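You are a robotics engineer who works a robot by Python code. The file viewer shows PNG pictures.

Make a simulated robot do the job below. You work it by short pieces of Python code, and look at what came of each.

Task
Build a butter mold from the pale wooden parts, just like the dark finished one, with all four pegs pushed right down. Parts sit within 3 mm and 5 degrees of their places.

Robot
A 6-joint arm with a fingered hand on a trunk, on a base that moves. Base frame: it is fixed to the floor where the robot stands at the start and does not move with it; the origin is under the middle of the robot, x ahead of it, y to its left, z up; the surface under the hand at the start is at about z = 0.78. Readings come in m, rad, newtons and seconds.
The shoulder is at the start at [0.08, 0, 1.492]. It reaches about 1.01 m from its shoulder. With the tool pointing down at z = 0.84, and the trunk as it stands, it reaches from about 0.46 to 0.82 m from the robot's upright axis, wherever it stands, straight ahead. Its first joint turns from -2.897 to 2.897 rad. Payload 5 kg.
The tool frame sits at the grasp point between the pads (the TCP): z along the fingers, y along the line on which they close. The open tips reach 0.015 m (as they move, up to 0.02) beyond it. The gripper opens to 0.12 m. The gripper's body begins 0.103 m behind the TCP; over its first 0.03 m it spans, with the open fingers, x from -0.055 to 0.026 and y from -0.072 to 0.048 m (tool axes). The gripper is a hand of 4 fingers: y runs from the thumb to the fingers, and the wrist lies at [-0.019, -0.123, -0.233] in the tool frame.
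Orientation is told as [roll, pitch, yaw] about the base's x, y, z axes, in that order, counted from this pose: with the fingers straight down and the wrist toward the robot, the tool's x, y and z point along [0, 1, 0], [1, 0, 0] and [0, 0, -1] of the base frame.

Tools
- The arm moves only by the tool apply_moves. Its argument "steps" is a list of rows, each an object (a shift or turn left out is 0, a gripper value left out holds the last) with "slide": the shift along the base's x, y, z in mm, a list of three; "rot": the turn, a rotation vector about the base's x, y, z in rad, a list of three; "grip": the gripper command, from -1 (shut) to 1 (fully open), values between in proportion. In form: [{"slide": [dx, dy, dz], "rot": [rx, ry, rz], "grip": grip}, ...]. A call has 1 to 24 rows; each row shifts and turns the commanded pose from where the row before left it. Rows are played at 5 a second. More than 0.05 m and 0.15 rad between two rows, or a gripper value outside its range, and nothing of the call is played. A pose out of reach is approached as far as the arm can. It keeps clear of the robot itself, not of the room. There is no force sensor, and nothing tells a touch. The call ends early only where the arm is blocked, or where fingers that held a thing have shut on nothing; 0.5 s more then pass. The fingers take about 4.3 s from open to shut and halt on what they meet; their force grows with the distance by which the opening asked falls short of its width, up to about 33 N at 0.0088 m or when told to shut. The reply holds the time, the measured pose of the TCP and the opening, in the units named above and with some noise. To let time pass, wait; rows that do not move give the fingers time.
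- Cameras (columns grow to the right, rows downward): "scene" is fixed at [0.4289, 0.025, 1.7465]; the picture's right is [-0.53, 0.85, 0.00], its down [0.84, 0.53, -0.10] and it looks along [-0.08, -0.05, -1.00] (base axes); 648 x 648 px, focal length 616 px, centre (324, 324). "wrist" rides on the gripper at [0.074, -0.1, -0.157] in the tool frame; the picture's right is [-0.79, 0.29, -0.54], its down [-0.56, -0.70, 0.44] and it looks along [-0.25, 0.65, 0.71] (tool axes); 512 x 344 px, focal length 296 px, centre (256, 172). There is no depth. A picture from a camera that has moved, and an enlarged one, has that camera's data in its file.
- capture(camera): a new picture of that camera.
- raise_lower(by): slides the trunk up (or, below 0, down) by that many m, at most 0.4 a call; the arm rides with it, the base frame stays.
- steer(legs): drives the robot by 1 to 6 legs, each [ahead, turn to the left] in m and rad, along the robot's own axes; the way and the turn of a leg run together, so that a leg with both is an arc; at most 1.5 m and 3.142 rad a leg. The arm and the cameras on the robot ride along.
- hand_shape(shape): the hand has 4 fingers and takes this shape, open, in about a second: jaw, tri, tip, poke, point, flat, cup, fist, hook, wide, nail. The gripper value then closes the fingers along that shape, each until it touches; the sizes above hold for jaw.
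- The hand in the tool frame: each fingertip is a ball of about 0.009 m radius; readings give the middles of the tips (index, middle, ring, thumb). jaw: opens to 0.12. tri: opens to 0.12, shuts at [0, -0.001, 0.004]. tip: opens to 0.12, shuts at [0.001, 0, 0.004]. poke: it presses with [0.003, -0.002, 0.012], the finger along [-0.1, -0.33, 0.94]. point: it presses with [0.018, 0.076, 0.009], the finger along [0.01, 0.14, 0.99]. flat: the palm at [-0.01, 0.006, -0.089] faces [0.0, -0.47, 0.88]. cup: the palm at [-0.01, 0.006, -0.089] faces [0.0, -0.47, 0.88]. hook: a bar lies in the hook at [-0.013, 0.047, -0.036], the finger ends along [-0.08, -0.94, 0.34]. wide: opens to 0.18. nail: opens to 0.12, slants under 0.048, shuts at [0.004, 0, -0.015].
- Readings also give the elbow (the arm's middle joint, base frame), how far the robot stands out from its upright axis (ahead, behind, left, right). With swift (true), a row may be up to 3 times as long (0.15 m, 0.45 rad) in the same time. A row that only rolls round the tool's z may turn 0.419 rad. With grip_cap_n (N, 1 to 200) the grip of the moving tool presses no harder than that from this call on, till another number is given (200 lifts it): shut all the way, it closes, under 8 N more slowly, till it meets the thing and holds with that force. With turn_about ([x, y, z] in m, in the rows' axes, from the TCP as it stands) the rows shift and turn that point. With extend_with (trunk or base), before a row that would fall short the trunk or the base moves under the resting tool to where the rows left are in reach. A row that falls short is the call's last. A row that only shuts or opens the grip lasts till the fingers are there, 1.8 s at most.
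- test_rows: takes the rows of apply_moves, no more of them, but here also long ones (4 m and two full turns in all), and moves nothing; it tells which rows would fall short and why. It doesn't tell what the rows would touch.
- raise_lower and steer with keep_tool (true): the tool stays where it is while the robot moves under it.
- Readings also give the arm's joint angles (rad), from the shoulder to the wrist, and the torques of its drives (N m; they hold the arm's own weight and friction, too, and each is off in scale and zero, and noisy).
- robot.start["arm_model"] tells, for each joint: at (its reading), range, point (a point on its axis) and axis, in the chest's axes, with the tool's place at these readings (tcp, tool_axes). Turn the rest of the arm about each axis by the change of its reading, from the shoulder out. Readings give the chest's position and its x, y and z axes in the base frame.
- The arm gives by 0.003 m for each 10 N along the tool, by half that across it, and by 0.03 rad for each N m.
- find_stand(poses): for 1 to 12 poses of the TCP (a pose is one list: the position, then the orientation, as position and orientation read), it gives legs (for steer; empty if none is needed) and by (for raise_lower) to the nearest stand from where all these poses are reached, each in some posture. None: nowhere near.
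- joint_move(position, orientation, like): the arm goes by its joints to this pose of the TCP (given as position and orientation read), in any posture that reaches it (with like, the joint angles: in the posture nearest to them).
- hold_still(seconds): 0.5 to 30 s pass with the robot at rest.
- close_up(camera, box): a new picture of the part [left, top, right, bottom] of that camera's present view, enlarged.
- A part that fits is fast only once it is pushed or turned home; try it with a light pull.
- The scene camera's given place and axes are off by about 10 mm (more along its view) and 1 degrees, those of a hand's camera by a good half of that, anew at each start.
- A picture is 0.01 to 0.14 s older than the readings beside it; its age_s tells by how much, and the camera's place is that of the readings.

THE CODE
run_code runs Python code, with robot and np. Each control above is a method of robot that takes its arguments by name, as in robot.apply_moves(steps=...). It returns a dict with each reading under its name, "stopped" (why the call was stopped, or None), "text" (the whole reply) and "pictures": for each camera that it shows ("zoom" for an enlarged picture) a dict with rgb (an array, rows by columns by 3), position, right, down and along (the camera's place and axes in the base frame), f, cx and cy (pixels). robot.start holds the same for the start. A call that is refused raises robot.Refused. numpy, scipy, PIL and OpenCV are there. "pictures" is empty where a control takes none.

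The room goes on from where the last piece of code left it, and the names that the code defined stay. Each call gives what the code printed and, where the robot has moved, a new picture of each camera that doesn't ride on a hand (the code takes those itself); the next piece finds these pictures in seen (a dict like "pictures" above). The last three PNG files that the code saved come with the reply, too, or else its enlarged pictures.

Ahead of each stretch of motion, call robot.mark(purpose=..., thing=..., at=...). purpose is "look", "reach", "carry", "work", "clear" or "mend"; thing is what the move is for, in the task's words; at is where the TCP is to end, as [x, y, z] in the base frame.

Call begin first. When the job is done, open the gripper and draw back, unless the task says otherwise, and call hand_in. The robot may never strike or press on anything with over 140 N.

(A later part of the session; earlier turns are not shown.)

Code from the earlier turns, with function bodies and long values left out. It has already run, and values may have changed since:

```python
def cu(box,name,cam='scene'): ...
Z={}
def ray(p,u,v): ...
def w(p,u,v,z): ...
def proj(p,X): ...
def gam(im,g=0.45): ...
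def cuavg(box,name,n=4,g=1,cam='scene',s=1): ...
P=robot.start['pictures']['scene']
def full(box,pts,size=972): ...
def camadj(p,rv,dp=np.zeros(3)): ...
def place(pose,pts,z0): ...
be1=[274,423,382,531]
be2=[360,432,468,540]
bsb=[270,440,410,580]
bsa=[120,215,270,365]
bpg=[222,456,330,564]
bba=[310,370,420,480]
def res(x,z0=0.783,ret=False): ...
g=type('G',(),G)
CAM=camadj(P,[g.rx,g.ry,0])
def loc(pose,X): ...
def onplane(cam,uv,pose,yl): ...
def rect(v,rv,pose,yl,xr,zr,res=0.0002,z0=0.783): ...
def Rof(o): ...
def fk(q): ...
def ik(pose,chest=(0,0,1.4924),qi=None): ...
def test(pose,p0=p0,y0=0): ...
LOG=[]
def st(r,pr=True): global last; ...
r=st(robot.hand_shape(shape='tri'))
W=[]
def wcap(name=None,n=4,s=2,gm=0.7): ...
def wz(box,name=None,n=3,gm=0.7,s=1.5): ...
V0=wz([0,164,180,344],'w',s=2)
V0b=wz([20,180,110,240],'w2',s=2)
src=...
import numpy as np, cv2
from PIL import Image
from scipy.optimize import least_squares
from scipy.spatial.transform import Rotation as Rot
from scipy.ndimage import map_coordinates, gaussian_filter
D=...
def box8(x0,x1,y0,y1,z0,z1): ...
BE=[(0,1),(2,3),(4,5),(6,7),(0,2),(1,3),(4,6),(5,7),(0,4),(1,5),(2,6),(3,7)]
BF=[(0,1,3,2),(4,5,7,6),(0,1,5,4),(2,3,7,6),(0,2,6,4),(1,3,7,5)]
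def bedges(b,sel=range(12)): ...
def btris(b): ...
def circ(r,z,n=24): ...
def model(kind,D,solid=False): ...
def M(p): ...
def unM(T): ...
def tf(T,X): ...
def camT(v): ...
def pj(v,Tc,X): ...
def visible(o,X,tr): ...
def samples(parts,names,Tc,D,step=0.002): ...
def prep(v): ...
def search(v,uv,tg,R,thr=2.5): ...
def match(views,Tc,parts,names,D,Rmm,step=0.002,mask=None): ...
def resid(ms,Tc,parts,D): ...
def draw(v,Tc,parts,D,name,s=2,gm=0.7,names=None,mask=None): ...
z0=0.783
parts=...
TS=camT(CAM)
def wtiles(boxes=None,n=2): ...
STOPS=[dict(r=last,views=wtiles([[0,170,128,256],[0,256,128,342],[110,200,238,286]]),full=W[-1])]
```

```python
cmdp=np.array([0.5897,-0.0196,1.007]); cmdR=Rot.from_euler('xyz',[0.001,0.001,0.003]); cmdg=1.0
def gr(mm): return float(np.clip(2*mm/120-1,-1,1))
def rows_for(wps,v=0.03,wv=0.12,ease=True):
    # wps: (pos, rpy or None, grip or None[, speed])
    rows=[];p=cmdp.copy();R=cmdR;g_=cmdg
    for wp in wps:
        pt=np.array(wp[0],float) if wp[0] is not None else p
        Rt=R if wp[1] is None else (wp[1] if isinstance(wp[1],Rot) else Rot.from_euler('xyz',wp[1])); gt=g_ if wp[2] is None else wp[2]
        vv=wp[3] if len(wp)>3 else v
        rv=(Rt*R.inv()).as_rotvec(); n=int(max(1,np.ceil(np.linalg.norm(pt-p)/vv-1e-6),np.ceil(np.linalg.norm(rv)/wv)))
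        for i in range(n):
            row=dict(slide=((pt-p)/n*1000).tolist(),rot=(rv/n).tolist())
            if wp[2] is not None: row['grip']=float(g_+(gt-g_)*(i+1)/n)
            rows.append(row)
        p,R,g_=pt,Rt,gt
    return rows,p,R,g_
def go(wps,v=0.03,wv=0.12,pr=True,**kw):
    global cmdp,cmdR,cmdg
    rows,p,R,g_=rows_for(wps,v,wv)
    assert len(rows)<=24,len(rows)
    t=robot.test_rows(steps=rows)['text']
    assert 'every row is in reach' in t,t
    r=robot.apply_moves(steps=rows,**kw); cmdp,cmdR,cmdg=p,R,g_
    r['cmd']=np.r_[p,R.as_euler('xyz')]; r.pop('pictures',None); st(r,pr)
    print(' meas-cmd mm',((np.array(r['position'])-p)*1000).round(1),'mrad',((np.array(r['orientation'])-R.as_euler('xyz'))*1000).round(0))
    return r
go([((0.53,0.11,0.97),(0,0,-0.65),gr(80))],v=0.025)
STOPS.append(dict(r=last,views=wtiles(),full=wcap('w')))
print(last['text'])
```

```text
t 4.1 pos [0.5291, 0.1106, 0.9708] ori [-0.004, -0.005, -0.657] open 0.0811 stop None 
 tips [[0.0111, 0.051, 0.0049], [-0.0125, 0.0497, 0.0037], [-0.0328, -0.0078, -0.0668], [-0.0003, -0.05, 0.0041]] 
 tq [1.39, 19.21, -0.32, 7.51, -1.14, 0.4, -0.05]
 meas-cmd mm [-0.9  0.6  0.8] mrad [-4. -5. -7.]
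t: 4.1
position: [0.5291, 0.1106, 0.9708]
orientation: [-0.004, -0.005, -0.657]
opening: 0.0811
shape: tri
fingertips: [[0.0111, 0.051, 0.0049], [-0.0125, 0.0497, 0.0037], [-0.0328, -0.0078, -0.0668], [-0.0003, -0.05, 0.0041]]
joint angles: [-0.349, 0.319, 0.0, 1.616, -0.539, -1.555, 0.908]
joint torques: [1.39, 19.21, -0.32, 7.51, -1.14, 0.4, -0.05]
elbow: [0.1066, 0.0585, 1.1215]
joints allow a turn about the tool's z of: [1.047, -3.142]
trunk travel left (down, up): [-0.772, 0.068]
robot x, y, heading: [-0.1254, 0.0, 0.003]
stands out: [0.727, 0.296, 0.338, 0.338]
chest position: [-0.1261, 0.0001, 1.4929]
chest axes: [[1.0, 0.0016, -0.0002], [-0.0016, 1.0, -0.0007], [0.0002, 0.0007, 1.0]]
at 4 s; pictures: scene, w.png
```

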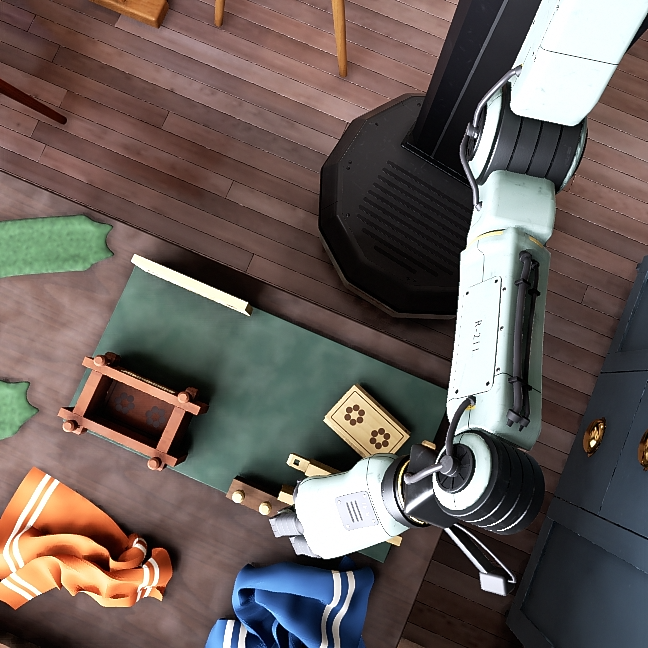

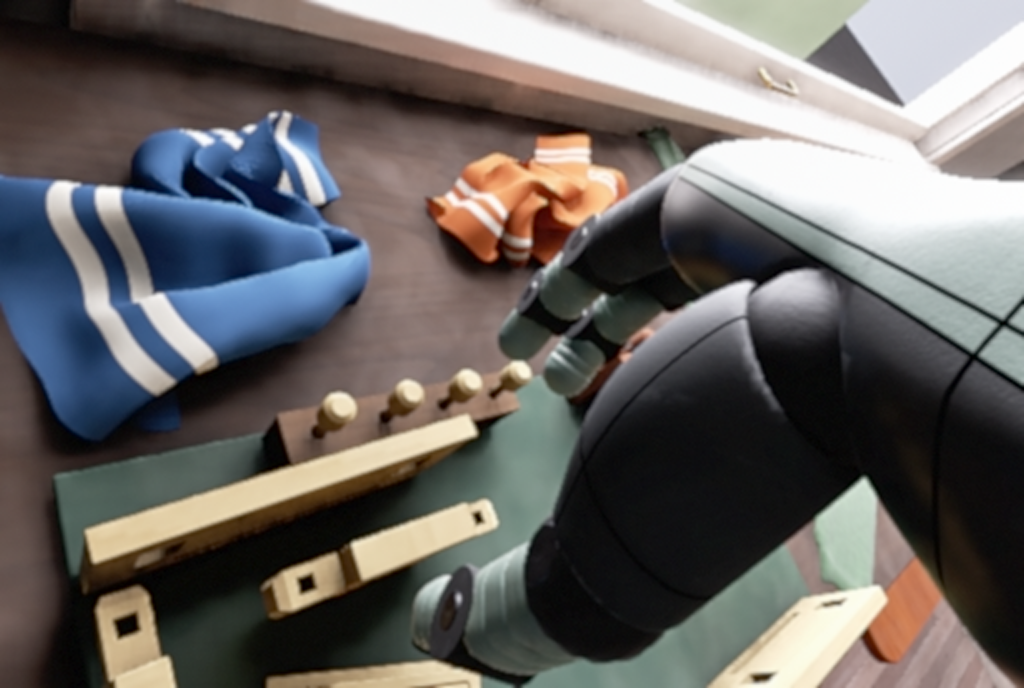

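```python
Z['dark2']=cuavg([110,370,218,478],'t',g=0.6)
go([((0.485,0.195,0.945),(0,0,-1.2),gr(56)),((0.47,0.212,0.905),(0,0,-1.42),gr(46))],v=0.025)
STOPS.append(dict(r=last,views=wtiles(),full=wcap('w')))
v=cuavg([330,420,510,600],'t',g=0.6,s=1.5); STOPS[-1]['sc']=v
```

```text
t 6.0 pos [0.4689, 0.2133, 0.9052] ori [0.001, -0.001, -1.423] open 0.0448 stop None 
 tips [[0.0107, 0.0297, 0.0048], [-0.0109, 0.0297, 0.0045], [-0.0335, -0.0077, -0.0676], [0.0001, -0.0302, 0.0031]] 
 tq [1.83, 21.86, -0.85, 7.3, -1.36, -0.83, -0.13]
 meas-cmd mm [-1.1  1.3  0.2] mrad [ 1. -1. -3.]
at 6 s; pictures: scene, w.png, t.png
```

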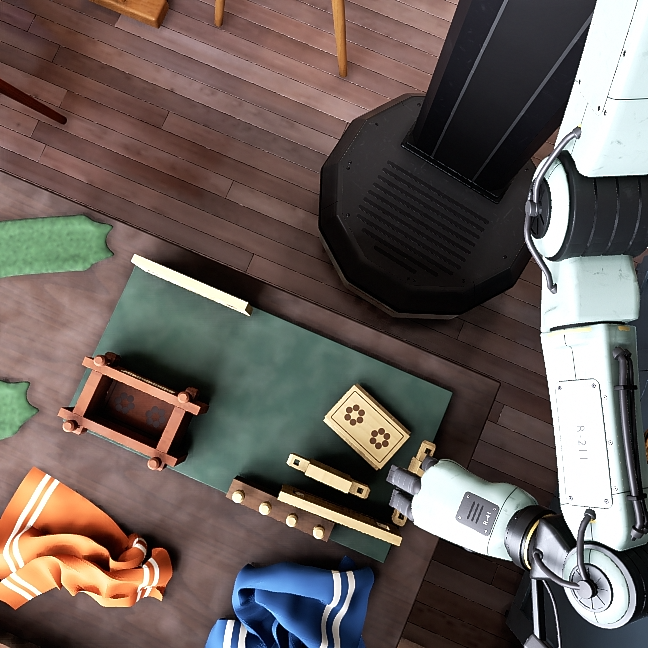

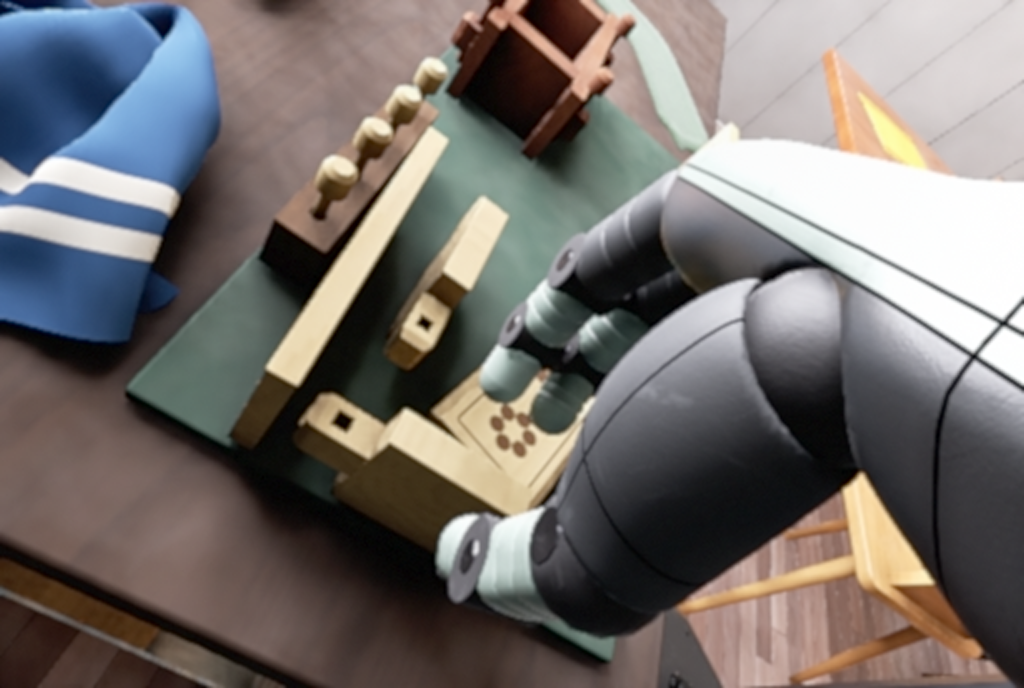

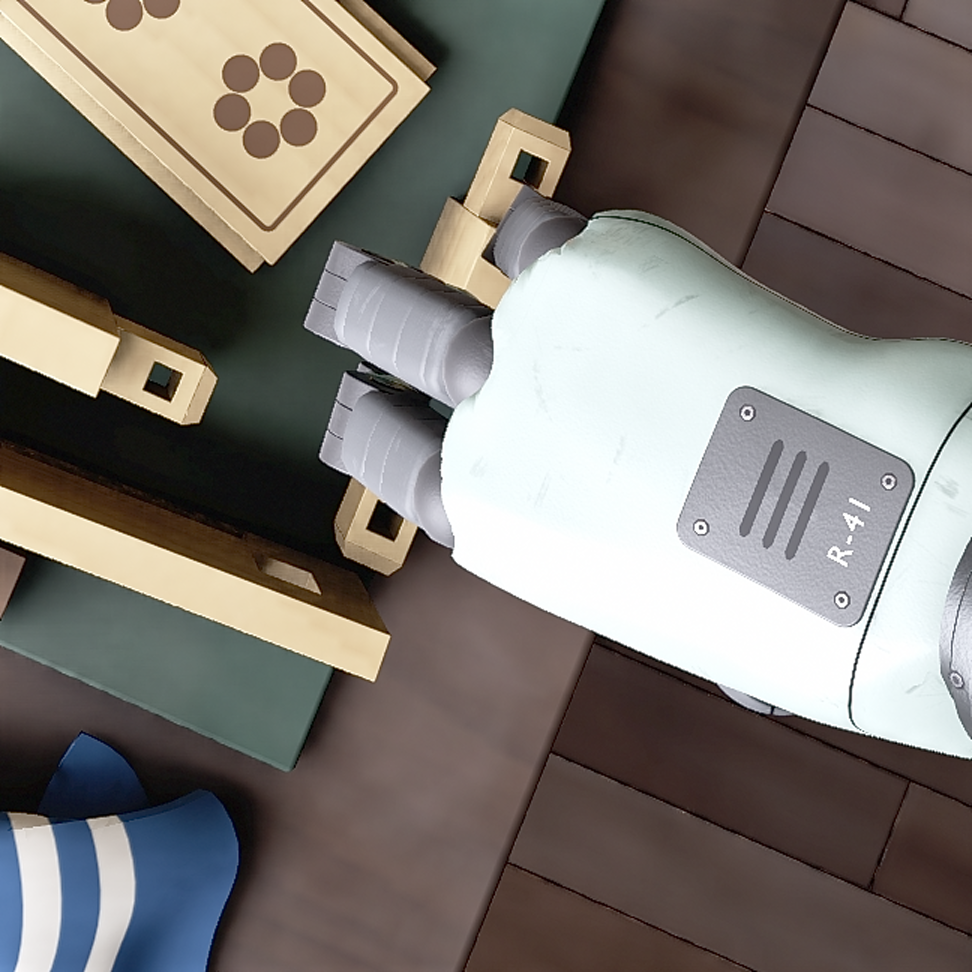

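```python
d=type('G',(),D)
def PP(n,x): return tf(M(parts[n][1]),np.array(x,float))
O=(0,0,0)
clicks=[(V0,[(PP('p4',O),(182,125)),(PP('p3',O),(354,194)),(PP('p2',O),(510,256)),(PP('p1',O),(652,311)),(PP('B',(-d.Ls,-d.Ts,d.H)),(436,308)),(PP('B',(-d.Ls,d.Ts,d.H)),(416,356)),(PP('B',(-d.Ls,d.Ts,0)),(370,415)),(PP('e1',(-d.Lb,-d.T,d.H)),(245,467)),(PP('e1',(-d.Lb,d.T,d.H)),(199,544)),(PP('e1',(-d.Lh,0,d.Ht)),(292,541))]),
(STOPS[1]['full'],[(PP('p4',O),(341,407)),(PP('p3',O),(409,392)),(PP('p2',O),(468,381)),(PP('p1',O),(520,372)),(PP('B',(-d.Ls,-d.Ts,d.H)),(470,416)),(PP('B',(-d.Ls,d.Ts,d.H)),(477,434)),(PP('B',(d.Ls,-d.Ts,d.H)),(84,530)),(PP('B',(d.Ls,d.Ts,d.H)),(91,565)),(PP('e1',(-d.Lh,0,d.Ht)),(478,518)),(PP('e1',(d.Lh,0,d.Ht)),(306,584)),(PP('e2',(d.Lh,0,d.Ht)),(127,626))]),
(STOPS[2]['full'],[(PP('p4',O),(339,170)),(PP('p3',O),(377,129)),(PP('p2',O),(408,96)),(PP('p1',O),(433,69)),(PP('B',(-d.Ls,-d.Ts,d.H)),(431,127)),(PP('B',(-d.Ls,d.Ts,d.H)),(449,139)),(PP('B',(d.Ls,-d.Ts,d.H)),(267,369)),(PP('B',(d.Ls,d.Ts,d.H)),(297,387)),(PP('e1',(d.Lh,0,d.Ht)),(425,323)),(PP('e2',(d.Lh,0,d.Ht)),(342,422)),(PP('e2',(d.Lb,-d.T,d.H)),(405,407))])]
def dM(x):
    T=np.eye(4);T[:3,:3]=Rot.from_rotvec(x[3:6]).as_matrix();T[:3,3]=x[:3];return T
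WF=dict(f=296.,cx=256.,cy=172.)
def polymask(Tc,poly,v=WF,s=2):
    poly=np.array(poly,np.float32)
    def m(o,X): return np.array([cv2.pointPolygonTest(poly,(float(u[0]),float(u[1])),False)<0 for u in pj(v,Tc,X)*s],bool)
    return m
HP=[[(1030,170),(700,130),(500,290),(560,470),(380,650),(380,695),(650,695),(840,490),(960,695),(1030,695)],
[(1030,170),(700,130),(490,330),(560,410),(540,510),(405,590),(410,660),(600,695),(850,490),(960,695),(1030,695)],
[(1030,170),(700,130),(560,230),(470,375),(555,450),(545,495),(430,515),(440,610),(620,645),(850,490),(960,695),(1030,695)]]
for S,(v,cl),hp in zip(STOPS,clicks,HP):
    X=np.array([c[0] for c in cl]);U=(np.array([c[1] for c in cl])+.5)/2;T0=camT(v)
    s=least_squares(lambda x:(pj(v,T0@dM(x),X)-U).ravel(),np.zeros(6),x_scale=.01);Tc=T0@dM(s.x)
    print('pnp',np.abs(s.fun).max().round(2),(s.x*1000).round(1))
    for R in(1.5,1,0.7):
        ms=match(S['views'],Tc,parts,list(parts),D,R,mask=polymask(Tc,hp))
        s=least_squares(lambda x:resid(ms,Tc@dM(x),parts,D),np.zeros(6),x_scale=.001,loss='cauchy',f_scale=.15);Tc=Tc@dM(s.x)
    print(len(s.fun),np.median(abs(s.fun)),((Tc[:3,3]-T0[:3,3])*1000).round(1),(Rot.from_matrix(Tc[:3,:3]@T0[:3,:3].T).as_rotvec()*1000).round(1))
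    S['Tc']=Tc;S['hp']=hp
draw(STOPS[1]['views'][2],STOPS[1]['Tc'],parts,D,'w');draw(STOPS[2]['views'][4],STOPS[2]['Tc'],parts,D,'w2');draw(STOPS[1]['full'],STOPS[1]['Tc'],parts,D,'t');
```

```text
pnp 0.88 [ 2.6 -4.  -0.8 12.1 -2.9  2.8]
679 0.10376861291700729 [-0.3  4.   1.9] [ -2.2 -19.8  -0.4]
pnp 2.48 [-3.6 11.8 -9.1 44.8 -6.  37.7]
1110 0.19415886461453552 [-4.8  7.4  1.2] [ 10.1 -26.7   3.8]
pnp 1.92 [  0.5  16.  -12.1  16.6 -31.7  35.5]
1034 0.16412391445394878 [-7.3 16.3  1.1] [  4.9 -37.6   3.4]
at 6 s; pictures: w.png, w2.png, t.png
```

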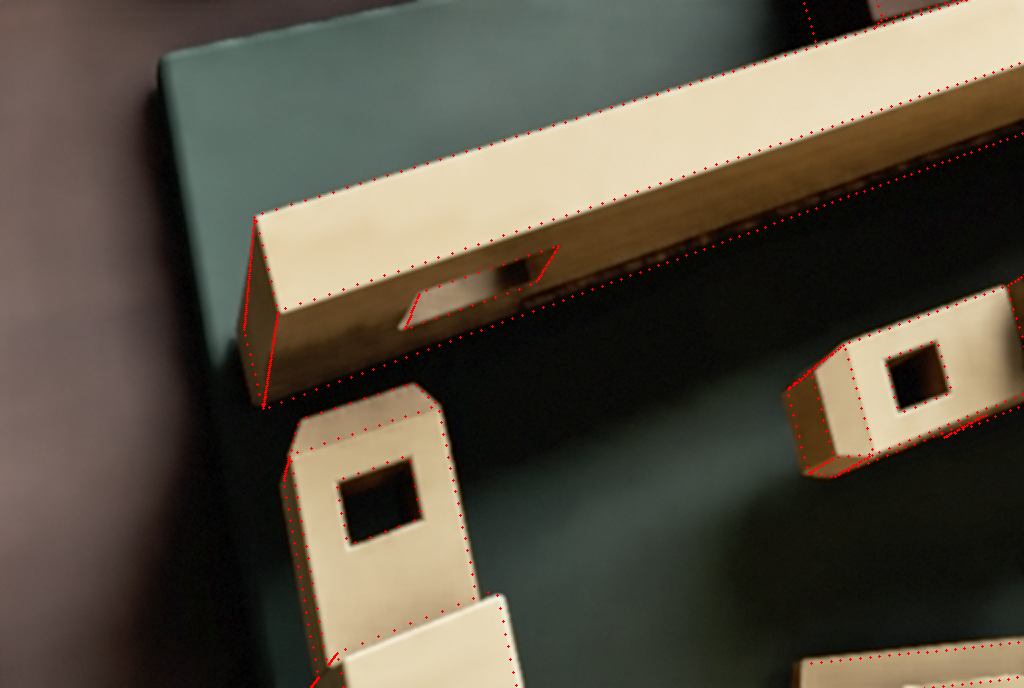

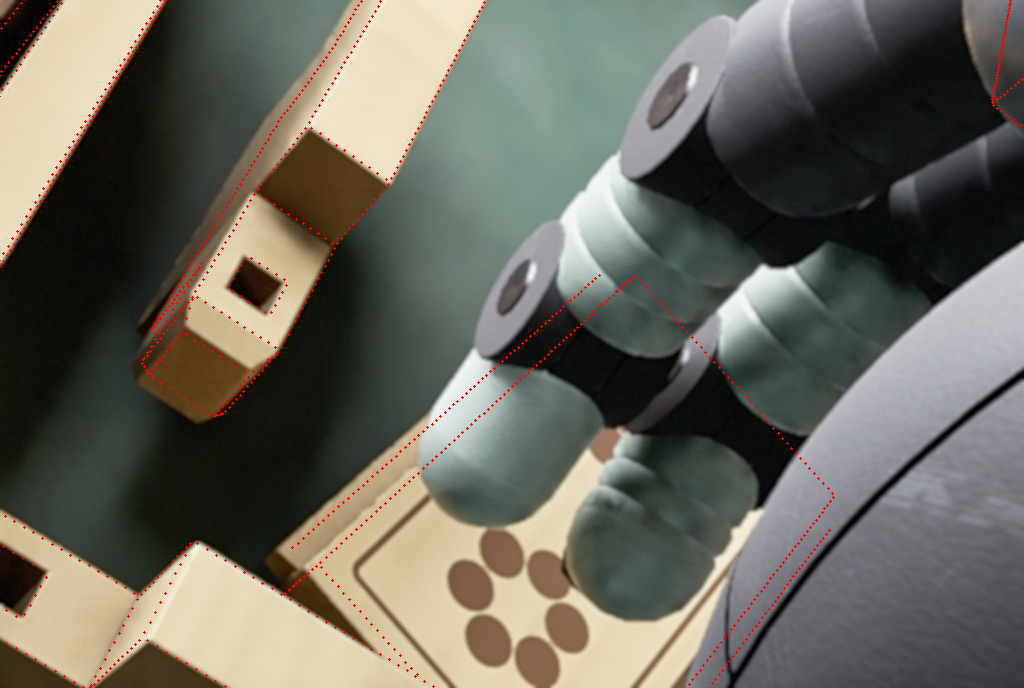

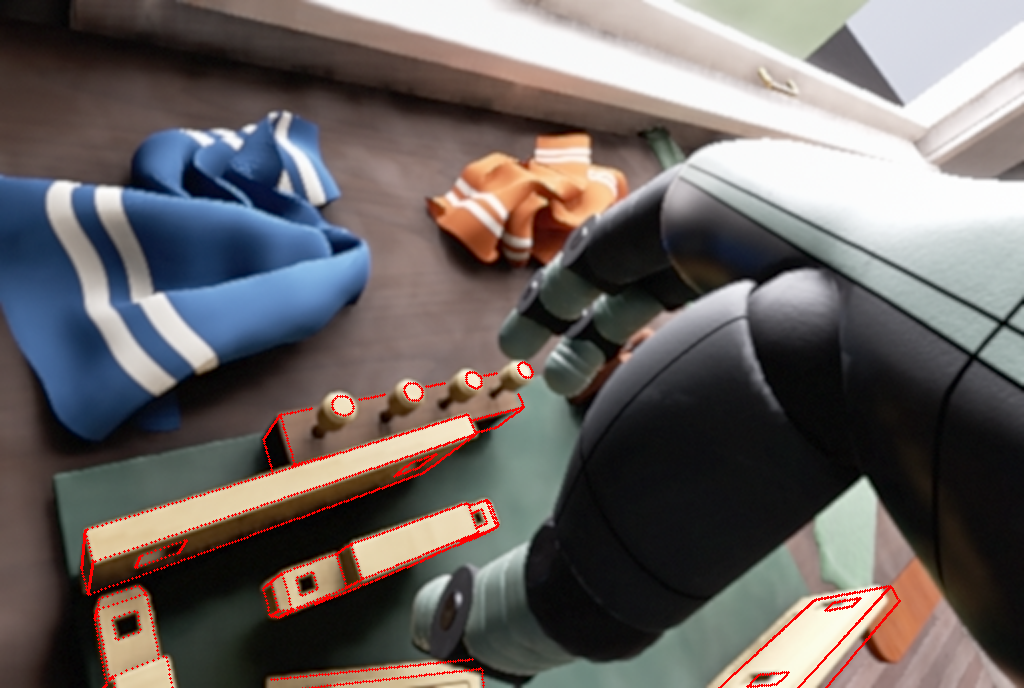

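```python
KD=dict(wk=0.,wf=0.,sk=0.,sf=0.,wk2=0.,wcx=0.,wcy=0.)
def pj(v,Tc,X):
    Y=(X-Tc[:3,3])@Tc[:3,:3];x=Y[...,0]/Y[...,2];y=Y[...,1]/Y[...,2];r2=np.minimum(x*x+y*y,1.6)
    if Tc[2,3]>1.6: s=(1+KD['sf'])*(1+KD['sk']*r2);ox=oy=0
    else: s=(1+KD['wf'])*(1+KD['wk']*r2+KD['wk2']*r2*r2);ox,oy=KD['wcx'],KD['wcy']
    return np.stack([v['cx']+v['f']*(x*s+ox),v['cy']+v['f']*(y*s+oy)],-1)
clicks[1][1].append((PP('A',(-d.Ls,-d.Ts,d.H)),(878,586)))
def f(x):
    KD['wk'],KD['wf']=x[18:20];o=[]
    for i,(v,cl) in enumerate(clicks):
        X=np.array([c[0] for c in cl]);U=(np.array([c[1] for c in cl])+.5)/2
        o.append((pj(v,camT(v)@dM(x[6*i:6*i+6]),X)-U).ravel())
    return np.concatenate(o)
s=least_squares(f,np.zeros(20),x_scale=.01);f(s.x);print(np.abs(s.fun).max(),s.fun.std(),KD,(s.x[:18].reshape(3,6)*1000).round(1))
for i,(S,(v,cl)) in enumerate(zip(STOPS,clicks)): S['Tc']=camT(v)@dM(s.x[6*i:6*i+6])
draw(STOPS[1]['views'][2],STOPS[1]['Tc'],parts,D,'w');draw(STOPS[2]['views'][4],STOPS[2]['Tc'],parts,D,'w2');draw(STOPS[1]['full'],STOPS[1]['Tc'],parts,D,'t');
```

```text
2.423191259052828 0.7575724917061546 {'wk': np.float64(0.0015509740943257723), 'wf': np.float64(-0.007163998217640059), 'sk': 0.0, 'sf': 0.0, 'wk2': 0.0, 'wcx': 0.0, 'wcy': 0.0} [[  1.9  -3.6  -0.1  13.8   0.6   3.1]
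 [-10.5   6.5  -7.7  32.3  12.5  17.8]
 [  0.1  15.5 -10.6  14.6 -30.1  34.8]]
at 6 s; pictures: w.png, w2.png, t.png
```

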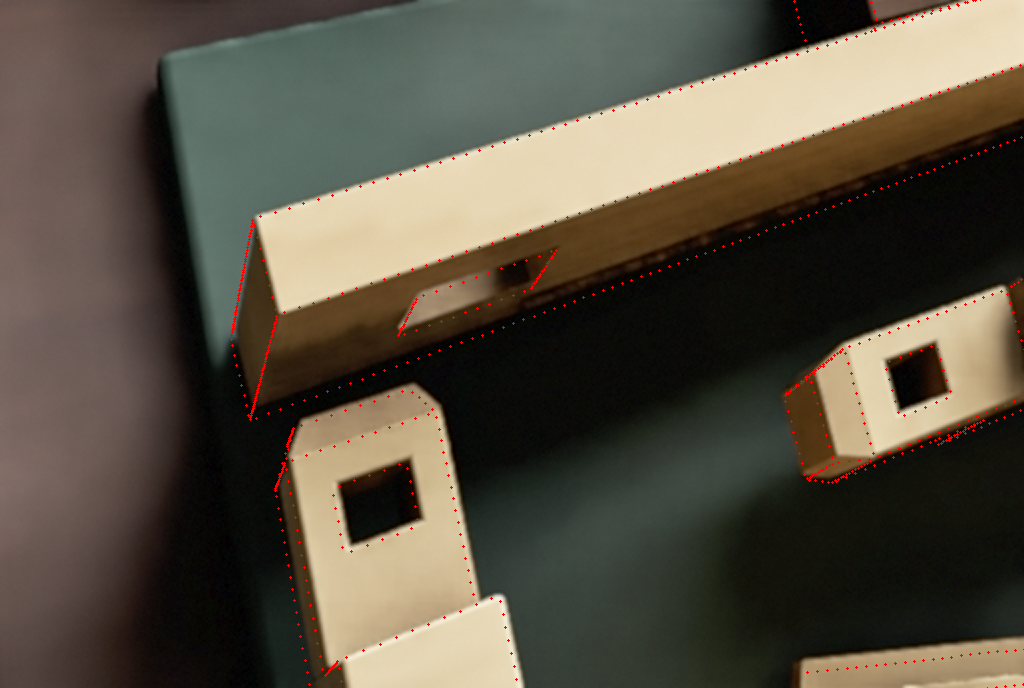

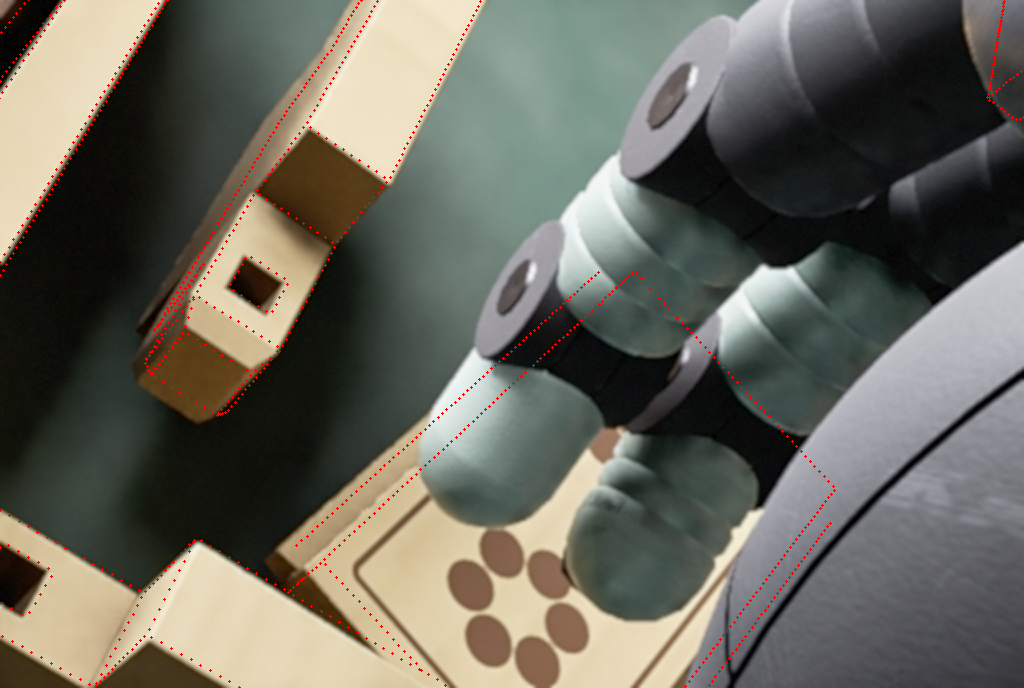

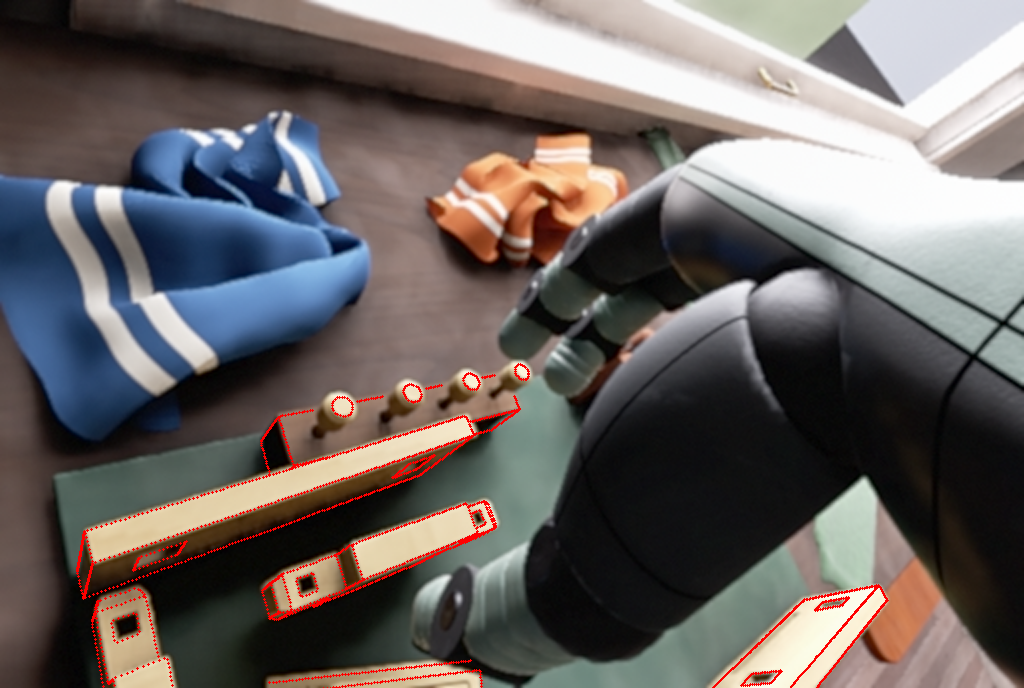

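```python
KD.update(wk=0.,wf=0.)
sc=lambda box,uv,size=972: tuple(full(box,uv,size))
obs=[] # (cam index, view, part, expr, uv)
def addo(ci,v,n,lst,conv):
    for e,uv in lst: obs.append((ci,v,n,compile(e,'','eval'),np.array(conv(uv)),e))
def hole(s): return ['(%sLh-hs,hs,Ht)'%s,'(%sLh+hs,hs,Ht)'%s,'(%sLh+hs,-hs,Ht)'%s,'(%sLh-hs,-hs,Ht)'%s]
addo(0,P,'e1',zip(['(-Lb,T,H)','(Lb,T,H)','(Lb,-T,H)','(-Lb,-T,H)','(-Lb,T,0)','(Lb,T,0)']+hole('-')+hole('')+['(-Lc,Tt,Ht)','(-Lc,-Tt,Ht)','(Lc,Tt,Ht)','(Lc,-Tt,Ht)','(-Lc,Tt,Hb)','(Lc,Tt,Hb)','(Lt,Tt-cy,Ht-cz)','(Lt,-Tt+cy,Ht-cz)','(-Lt,-Tt+cy,Ht-cz)'],[(321,365),(703,535),(664,634),(278,461),(328,316),(685,472),(191,321),(237,340),(218,389),(171,368),(762,573),(810,594),(790,642),(743,622),(174,284),(133,379),(847,583),(808,680),(180,268),(838,560),(867,601),(836,679),(116,358)]),lambda u:sc(be1,u))
addo(0,P,'e2',zip(['(-Lb,-T,H)','(-Lb,T,H)','(Lb,T,H)','(Lb,-T,H)','(-Lb,-T,0)','(Lb,-T,0)']+hole('-')+hole('')+['(-Lc,-Tt,Ht)','(-Lc,Tt,Ht)','(Lc,-Tt,Ht)','(Lc,Tt,Ht)','(-Lc,-Tt,Hb)','(Lc,-Tt,Hb)'],[(547,267),(641,309),(481,705),(387,663),(481,220),(331,581),(645,161),(626,209),(579,189),(598,141),(409,745),(388,794),(340,773),(361,725),(587,104),(680,143),(306,793),(401,834),(562,90),(287,764)]),lambda u:sc(be2,u))
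top=['(-Ls,Ts,Hs)','(Ls,Ts,Hs)','(Ls,-Ts,Hs)','(-Ls,-Ts,Hs)']
addo(0,P,'B',zip(top+['(-Ls,Ts,0)','(Ls,Ts,0)','(-m1,Ts,mz0)','(-m0,Ts,mz0)','(-m0,Ts,mz1)','(-m1,Ts,mz1)','(m0,Ts,mz0)','(m1,Ts,mz0)','(m1,Ts,mz1)','(m0,Ts,mz1)'],[(74,356),(918,678),(898,737),(53,412),(97,303),(878,598),(163,348),(239,377),(235,398),(156,367),(739,569),(817,598),(830,624),(751,594)]),lambda u:sc(bsb,u))
addo(0,P,'A',zip(top+['(Ls,-Ts,0)'],[(94,253),(828,569),(808,617),(71,299),(843,655)]),lambda u:sc(bsa,u))
addo(0,P,'base',zip(['(-pL,pW,pH)','(pL,pW,pH)','(pL,-pW,pH)','(-pL,-pW,pH)','(-pL2,pW2,pH2)','(pL2,pW2,pH2)','(pL2,-pW2,pH2)','(-pL2,-pW2,pH2)'],[(261,89),(587,391),(415,584),(87,277),(278,79),(593,371),(394,591),(78,297)]),lambda u:sc(bba,u,648))
addo(0,P,'rack',zip(['(-rkL,rkW,rkH)','(-rkL,-rkW,rkH)','(rkL,-rkW,rkH)','(-rkL,rkW,0)'],[(106,205),(35,369),(945,772),(139,174)]),lambda u:sc(bpg,u))
h2=lambda u:(np.array(u)+.5)/2
for i,(a,b,c,e) in enumerate(zip([(143,371),(386,479),(631,588),(874,697)],[(652,311),(510,256),(354,194),(182,125)],[(520,372),(468,381),(409,392),(341,407)],[(433,69),(408,96),(377,129),(339,170)])):
    n='p%d'%(i+1);addo(0,P,n,[('(0,0,0)',a)],lambda u:sc(bpg,u));addo(1,V0,n,[('(0,0,0)',b)],h2);addo(2,WF,n,[('(0,0,0)',c)],h2);addo(3,WF,n,[('(0,0,0)',e)],h2)
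addo(1,V0,'B',[('(-Ls,-Ts,Hs)',(436,308)),('(-Ls,Ts,Hs)',(416,356)),('(-Ls,Ts,0)',(370,415)),('(-m0,Ts,mz1)',(260,335)),('(-m1,Ts,mz1)',(332,354)),('(-m1,Ts,mz0)',(319,378)),('(-m0,Ts,mz0)',(252,360))],h2)
addo(1,V0,'e1',[('(-Lb,-T,H)',(245,467)),('(-Lb,T,H)',(199,544)),('(-Lh,0,Ht)',(292,541)),('(-Lb,T,0)',(186,581))],h2)
addo(1,V0,'rack',[('(-rkL,rkW,rkH)',(651,413)),('(-rkL,-rkW,rkH)',(683,326)),('(rkL,-rkW,rkH)',(133,107)),('(-rkL,rkW,0)',(612,434))],h2)
addo(2,WF,'B',[('(-Ls,-Ts,Hs)',(470,416)),('(-Ls,Ts,Hs)',(477,434))],h2);addo(2,WF,'e1',[('(-Lh,0,Ht)',(478,518))],h2);addo(2,WF,'A',[('(-Ls,-Ts,Hs)',(878,586))],h2)
v=STOPS[1]['views'][2]
addo(2,v,'B',[('(Ls,-Ts,Hs)',(256,216)),('(Ls,Ts,Hs)',(280,312)),('(Ls,Ts,0)',(265,407)),('(Ls,-Ts,0)',(238,335))],h2)
addo(2,v,'e2',list(zip(hole(''),[(350,546),(338,483),(411,457),(423,519)]))+[('(Lb,-T,H)',(503,594)),('(Lb,T,H)',(343,657))],h2)
addo(2,v,'e1',zip(hole(''),[(949,393),(898,411),(885,358),(936,341)]),h2)
addo(3,WF,'B',[('(-Ls,-Ts,Hs)',(431,127)),('(-Ls,Ts,Hs)',(449,139)),('(Ls,-Ts,Hs)',(267,369)),('(Ls,Ts,Hs)',(297,387)),('(Ls,-Ts,0)',(232,433)),('(Ls,Ts,0)',(254,448))],h2)
addo(3,WF,'e2',[('(Lh,0,Ht)',(342,422)),('(Lb,T,0)',(333,493))],h2)
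v=STOPS[2]['views'][4]
addo(3,v,'e1',list(zip(hole(''),[(282,281),(266,311),(228,285),(245,254)]))+[('(Lb,-T,H)',(309,129)),('(Lb,T,H)',(389,184)),('(Lb,-T,Ht)',(258,191)),('(Lb,T,Ht)',(331,244)),('(Lb,-T,0)',(138,326)),('(Lt,-Tt+cy,Ht-cz)',(186,327)),('(Lt,Tt-cy,Ht-cz)',(247,369)),('(Lt,Tt-cy,Hb+cz)',(200,422))],h2)
addo(3,v,'e2',[('(Lb,-T,H)',(196,541)),('(Lb,T,H)',(149,640))],h2)
addo(3,v,'base',[('(pL,-pW,pH)',(305,568)),('(pL2,-pW2,pH2)',(276,549))],h2)
dk=[k for k in D if k not in('r0','r1','h1','h2','h3','rs','pl')]
names=list(parts)
def unpack(x,C0,p0,D0):
    Dn=dict(D0);Dn.update({k:D0[k]+x[i] for i,k in enumerate(dk)});j=len(dk);pn={}
    for n in names:
        k,p=p0[n];p=p.copy();p[[0,1,2] if k=='peg' else [0,1,5]]+=x[j:j+3];j+=3;pn[n]=(k,p)
    T=C0[0].copy();T[:3,:3]=Rot.from_rotvec([x[j],x[j+1],0]).as_matrix()@T[:3,:3];j+=2;Cn=[T]
    for T in C0[1:]: Cn.append(T@dM(x[j:j+6]));j+=6
    return Cn,pn,Dn
C0=[TS]+[S['Tc'] for S in STOPS];nx=len(dk)+3*len(names)+2+18
for free in ([],['wk','wf'],['sk','sf'],['wk','wf','sk','sf']):
    KD.update(wk=0.,wf=0.,sk=0.,sf=0.)
    def f(x):
        for i,k in enumerate(free): KD[k]=x[nx+i]
        Cn,pn,Dn=unpack(x,C0,parts,D);Ms={n:M(p) for n,(k,p) in pn.items()}
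        return np.concatenate([(pj(v,Cn[ci],tf(Ms[n],np.array(eval(e,{},Dn),float)))-uv)*(6 if ci==0 else 1) for ci,v,n,e,uv,_ in obs])
    s=least_squares(f,np.zeros(nx+len(free)),x_scale=.001,loss='soft_l1');print(free,s.fun.std(),s.x[nx:])
    if not free:
        s0=s
        for o,r in zip(obs,s.fun.reshape(-1,2)):
            if abs(r).max()>1.8: print(o[0],o[2],o[5],r.round(1))
KD.update(wk=0.,wf=0.,sk=0.,sf=0.)
Cn,pn,Dn=unpack(s0.x,C0,parts,D)
print({k:round(v*1000,1) for k,v in Dn.items()});print({k:v[1].round(4) for k,v in pn.items()})
print(Rot.from_matrix(Cn[0][:3,:3]@camT(P)[:3,:3].T).as_rotvec())
```

```text
[] 0.6811602633035169 []
0 e2 (Lc,-Tt,Hb) [ 0.8 -2.3]
2 B (Ls,Ts,0) [-4.1  0.3]
2 B (Ls,-Ts,0) [ 0.1 -2.1]
3 e1 (Lh+hs,hs,Ht) [0.4 1.9]
3 e1 (Lb,-T,Ht) [-1.9 -0.1]
3 e1 (Lt,Tt-cy,Ht-cz) [2.1 0. ]
['wk', 'wf'] 0.6635585514030325 [-0.00452291 -0.00974505]
['sk', 'sf'] 0.676675197996356 [-0.00377931  0.01742323]
['wk', 'wf', 'sk', 'sf'] 0.6597625969096436 [-0.00349439 -0.00977598 -0.00118877  0.01752001]
{'Lb': np.float64(33.1), 'T': np.float64(8.1), 'H': np.float64(71.7), 'Ht': np.float64(51.2), 'Hb': np.float64(26.1), 'Tt': np.float64(8.2), 'Lh': np.float64(50.2), 'hs': np.float64(4.1), 'Lc': np.float64(59.3), 'Lt': np.float64(63.6), 'cy': np.float64(1.7), 'cz': np.float64(2.5), 'Ls': np.float64(91.4), 'Ts': np.float64(6.0), 'Hs': np.float64(72.0), 'm0': np.float64(57.1), 'm1': np.float64(74.6), 'mz0': np.float64(25.3), 'mz1': np.float64(50.4), 'pL': np.float64(57.0), 'pW': np.float64(33.0), 'pH': np.float64(17.0), 'pW2': np.float64(38.3), 'pH2': np.float64(11.5), 'pL2': np.float64(55.3), 'rkL': np.float64(80.7), 'rkW': np.float64(14.2), 'rkH': np.float64(36.7), 'r0': 5.4, 'r1': 8.4, 'h1': 5.0, 'h2': 14.0, 'h3': 18.0, 'rs': 3.6, 'pl': 70.0}
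{'e1': array([0.5303, 0.0978, 0.783 , 0.    , 0.    , 1.7185]), 'e2': array([0.4727, 0.2096, 0.783 , 0.    , 0.    , 0.1515]), 'A': array([ 0.3991, -0.2246,  0.783 ,  0.    ,  0.    ,  1.7213]), 'B': array([0.5686, 0.1405, 0.783 , 0.    , 0.    , 1.7724]), 'base': array([0.4402, 0.1115, 0.783 , 0.    , 0.    , 1.3825]), 'rack': array([0.6103, 0.0647, 0.783 , 0.    , 0.    , 1.723 ]), 'p1': array([0.6205, 0.003 , 0.8534, 0.    , 0.    , 0.    ]), 'p2': array([0.614 , 0.0442, 0.8543, 0.    , 0.    , 0.    ]), 'p3': array([0.6076, 0.0856, 0.855 , 0.    , 0.    , 0.    ]), 'p4': array([0.6015, 0.1266, 0.8547, 0.    , 0.    , 0.    ])}
[-4.69165946e-03  1.07280178e-02 -8.81440250e-06]
at 6 s; pictures: none, as the robot has not moved
```

```python
parts,D=pn,{k:float(v) for k,v in Dn.items()};C0=Cn
SV=[Z['e1'],Z['e2'],Z['pegs'],Z['sideA'],Z['sideB'],Z['base']]
for v in SV: v['rgb']=np.asarray(v['rgb'],float)
for R in(0.8,0.6):
    MS=[match(SV,C0[0],parts,names,D,R)]+[match(S['views'],T,parts,names,D,R,mask=polymask(T,S['hp'])) for S,T in zip(STOPS,C0[1:])]
    def f(x):
        Cn,pn,Dn=unpack(x,C0,parts,D)
        return np.concatenate([resid(m,T,pn,Dn) for m,T in zip(MS,Cn)]+[x[:len(dk)]*50])
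    s=least_squares(f,np.zeros(nx),x_scale=.001,loss='cauchy',f_scale=.1,max_nfev=15)
    C0,parts,D=unpack(s.x,C0,parts,D);print(len(s.fun),np.median(abs(s.fun)))
print({k:round(float(v)*1000,1) for k,v in D.items()});print({k:v[1].round(4).tolist() for k,v in parts.items()})
print(Rot.from_matrix(C0[0][:3,:3]@camT(P)[:3,:3].T).as_rotvec())
TS=C0[0]
def Ttool(r): 
    T=np.eye(4);T[:3,:3]=Rof(r['orientation']);T[:3,3]=r['position'];return T
for S,T in zip(STOPS,C0[1:]):
    S['Tc']=T;X=np.linalg.inv(Ttool(S['r']))@camT(S['full']);print(X[:3,3].round(4),Rot.from_matrix(X[:3,:3]).as_rotvec().round(4),end=' fit ')
    X=np.linalg.inv(Ttool(S['r']))@T;print(X[:3,3].round(4),Rot.from_matrix(X[:3,:3]).as_rotvec().round(4))
draw(STOPS[1]['views'][2],STOPS[1]['Tc'],parts,D,'w');draw(STOPS[2]['views'][4],STOPS[2]['Tc'],parts,D,'w2');draw(STOPS[2]['views'][5],STOPS[2]['Tc'],parts,D,'t');
```

```text
7567 0.05384169194242338
7613 0.04896358550734432
{'Lb': 33.1, 'T': 8.3, 'H': 73.0, 'Ht': 52.1, 'Hb': 27.2, 'Tt': 8.3, 'Lh': 50.2, 'hs': 4.1, 'Lc': 58.9, 'Lt': 63.5, 'cy': 2.0, 'cz': 2.0, 'Ls': 91.4, 'Ts': 6.2, 'Hs': 72.9, 'm0': 56.8, 'm1': 74.5, 'mz0': 26.9, 'mz1': 52.5, 'pL': 57.1, 'pW': 33.1, 'pH': 18.5, 'pW2': 38.6, 'pH2': 9.9, 'pL2': 55.2, 'rkL': 80.9, 'rkW': 14.4, 'rkH': 37.4, 'r0': 5.4, 'r1': 8.4, 'h1': 5.0, 'h2': 14.0, 'h3': 18.0, 'rs': 3.6, 'pl': 70.0}
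{'e1': [0.5312, 0.0968, 0.783, 0.0, 0.0, 1.7178], 'e2': [0.4737, 0.2084, 0.783, 0.0, 0.0, 0.151], 'A': [0.4001, -0.2254, 0.783, 0.0, 0.0, 1.7222], 'B': [0.5697, 0.1393, 0.783, 0.0, 0.0, 1.7722], 'base': [0.4412, 0.1102, 0.783, 0.0, 0.0, 1.3826], 'rack': [0.6113, 0.0636, 0.783, 0.0, 0.0, 1.7223], 'p1': [0.6205, 0.0022, 0.8592, 0.0, 0.0, 0.0], 'p2': [0.6147, 0.0433, 0.8573, 0.0, 0.0, 0.0], 'p3': [0.6082, 0.0843, 0.8578, 0.0, 0.0, 0.0], 'p4': [0.6021, 0.1255, 0.8573, 0.0, 0.0, 0.0]}
[-5.61930082e-03  9.67077279e-03 -1.56701685e-05]
[ 0.074  -0.1008 -0.1568] [-0.6106  0.8385  2.4537] fit [ 0.075  -0.0991 -0.1605] [-0.6176  0.8555  2.4486]
[ 0.0734 -0.0989 -0.1574] [-0.6065  0.8405  2.452 ] fit [ 0.0813 -0.1041 -0.1585] [-0.611   0.8567  2.4492]
[ 0.0747 -0.0997 -0.1577] [-0.6055  0.8405  2.4548] fit [ 0.0782 -0.1154 -0.1576] [-0.6081  0.8541  2.4518]
at 6 s; pictures: w.png, w2.png, t.png
```

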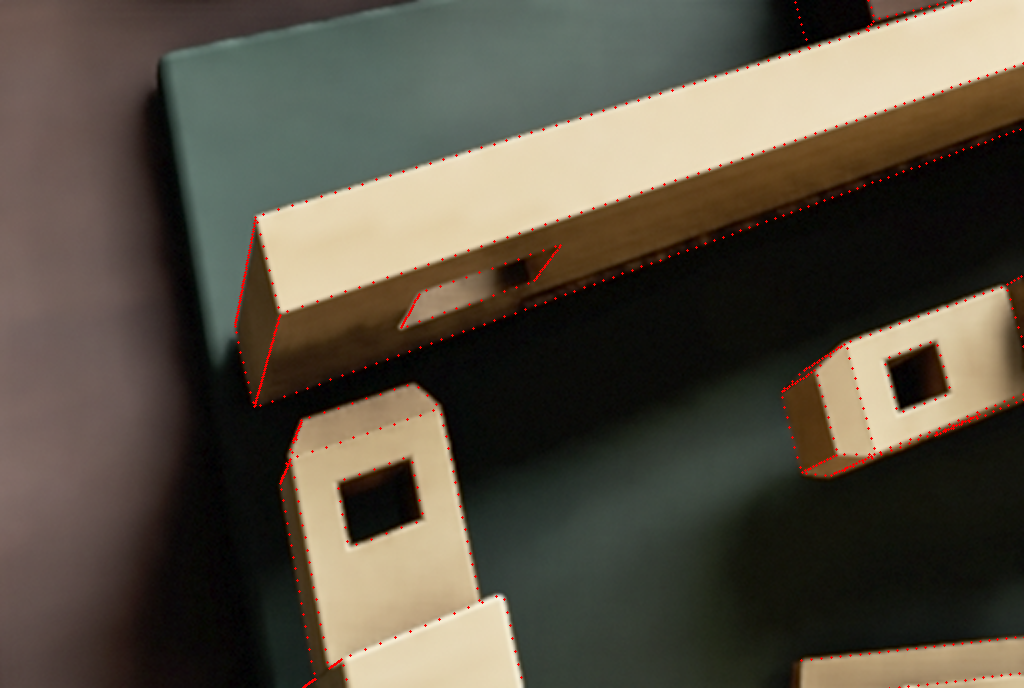

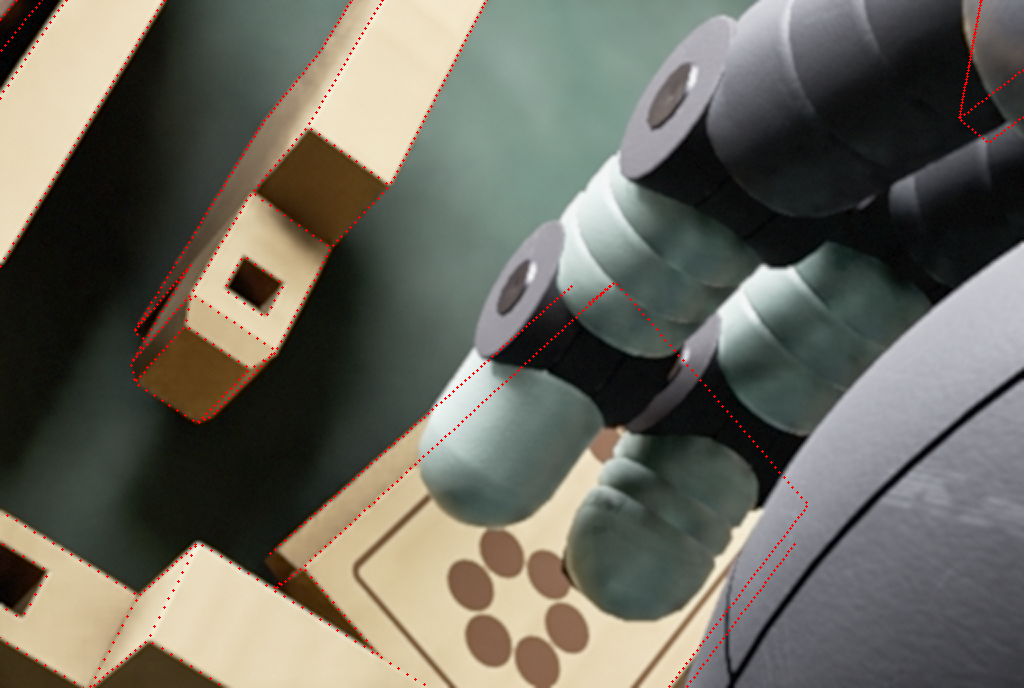

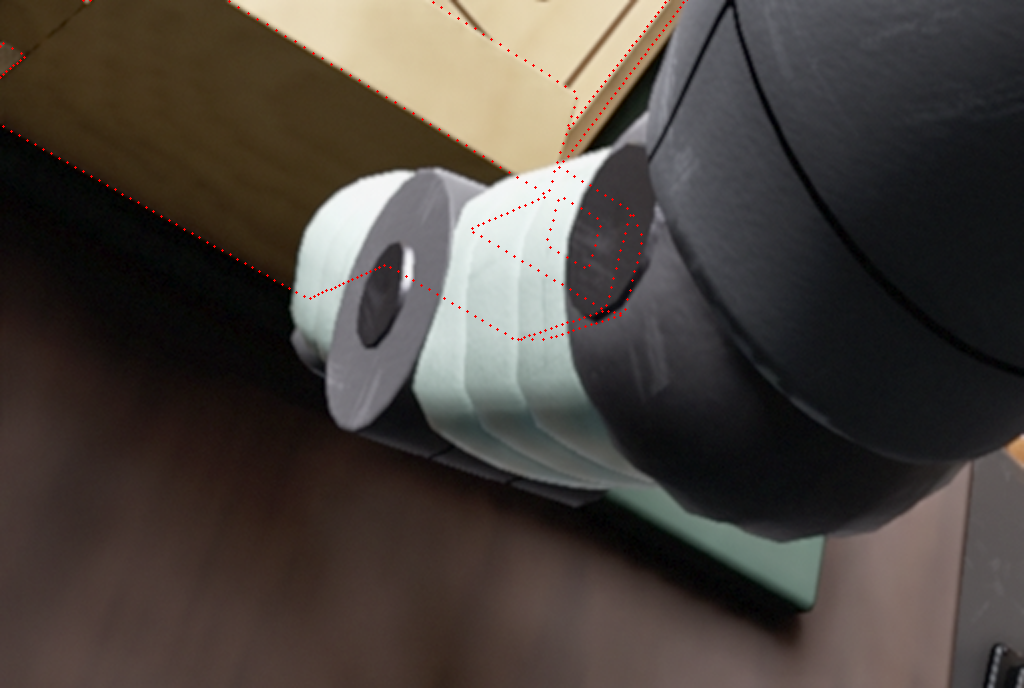

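```python
X0=np.eye(4);X0[:3,3]=[.074,-.1,-.157];X0[:3,:3]=Rot.from_rotvec([-.6075,.8398,2.4535]).as_matrix()
CEN=np.array([0.45,0.11,0.783])
def m2r_T(T,c):
    Rz=Rot.from_rotvec([c[5],c[6],c[3]]).as_matrix();o=np.eye(4);o[:3,:3]=Rz@T[:3,:3];o[:3,3]=CEN+c[:3]+(1+c[4])*Rz@(T[:3,3]-CEN);return o
tipobs=[(STOPS[2]['views'][4],STOPS[2]['r']['fingertips'][0],(494,453)),(STOPS[2]['views'][4],STOPS[2]['r']['fingertips'][1],(638,548))]
EXTRA=[]
def calib():
    global CAL,XH
    def f(x):
        X=X0@dM(x[7:]);o=[]
        for S in STOPS:
            if 'Tc' not in S or S.get('skip'): continue
            Tt=m2r_T(S['Tc'],x[:7])@np.linalg.inv(X);Tr=Ttool(S['r'])
            o+=[(Tt[:3,3]-Tr[:3,3])/.0005,Rot.from_matrix(Tt[:3,:3]@Tr[:3,:3].T).as_rotvec()/.002]
        for v,t,uv in tipobs: o.append((pj(v,X,np.array(t))-h2(uv))/4)
        for e in EXTRA: o.append(np.atleast_1d(e(x[:7],X)))
        o+=[x[7:10]/.005,x[10:]/.01,[x[4]/.015,(x[2]+x[4]*.963)/.015,x[5]/.002,x[6]/.002]]
        return np.concatenate(o)
    s=least_squares(f,np.zeros(13),x_scale=.001,loss='soft_l1',f_scale=2);CAL=s.x[:7];XH=X0@dM(s.x[7:])
    print('cal',(s.x*1000).round(1),'\nsd',(np.sqrt(np.diag(np.linalg.inv(s.jac.T@s.jac)))*1000).round(1),'\nres rms',s.fun.std().round(2),abs(s.fun).max().round(1),XH[:3,3].round(4))
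    return s
s=calib();print(s.fun.round(1))
for n,(k,p) in parts.items(): print(n,unM(m2r_T(M(p),CAL)).round(4))
```

```text
cal [ -4.3  -8.1   4.3  11.4 -29.    0.7   2.9   1.7   6.5   2.4  13.6   1.5
  -6.4] 
sd [0.9 1.8 2.1 7.3 3.9 1.4 1.7 1.  1.2 2.  4.2 3.6 5.3] 
res rms 0.82 1.9 [ 0.0684 -0.1025 -0.1533]
[-0.6 -0.2  0.7 -1.  -0.4 -0.5  1.6 -0.5 -1.3  0.1 -0.3  0.6 -0.7  0.7
  0.5  0.4 -0.5  0.1  0.1 -0.1 -0.5 -0.   0.3  1.3  0.5  1.4  0.1 -0.6
 -1.9 -1.6  0.3  1.5]
e1 [ 5.2480e-01  9.0000e-02  7.8710e-01  2.8000e-03 -1.1000e-03  1.7292e+00]
e2 [0.4676 0.1978 0.7873 0.0011 0.0028 0.1625]
A [ 4.0100e-01 -2.2430e-01  7.8720e-01  2.8000e-03 -1.1000e-03  1.7336e+00]
B [ 5.6160e-01  1.3170e-01  7.8700e-01  2.7000e-03 -1.3000e-03  1.7836e+00]
base [ 4.372e-01  1.021e-01  7.873e-01  3.000e-03 -1.000e-04  1.394e+00]
rack [ 6.0290e-01  5.8700e-02  7.8680e-01  2.8000e-03 -1.1000e-03  1.7338e+00]
p1 [ 6.128e-01 -9.000e-04  8.608e-01  7.000e-04  2.900e-03  1.140e-02]
p2 [6.066e-01 3.890e-02 8.590e-01 7.000e-04 2.900e-03 1.140e-02]
p3 [5.999e-01 7.870e-02 8.595e-01 7.000e-04 2.900e-03 1.140e-02]
p4 [5.935e-01 1.186e-01 8.591e-01 7.000e-04 2.900e-03 1.140e-02]
at 6 s; pictures: none, as the robot has not moved
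```

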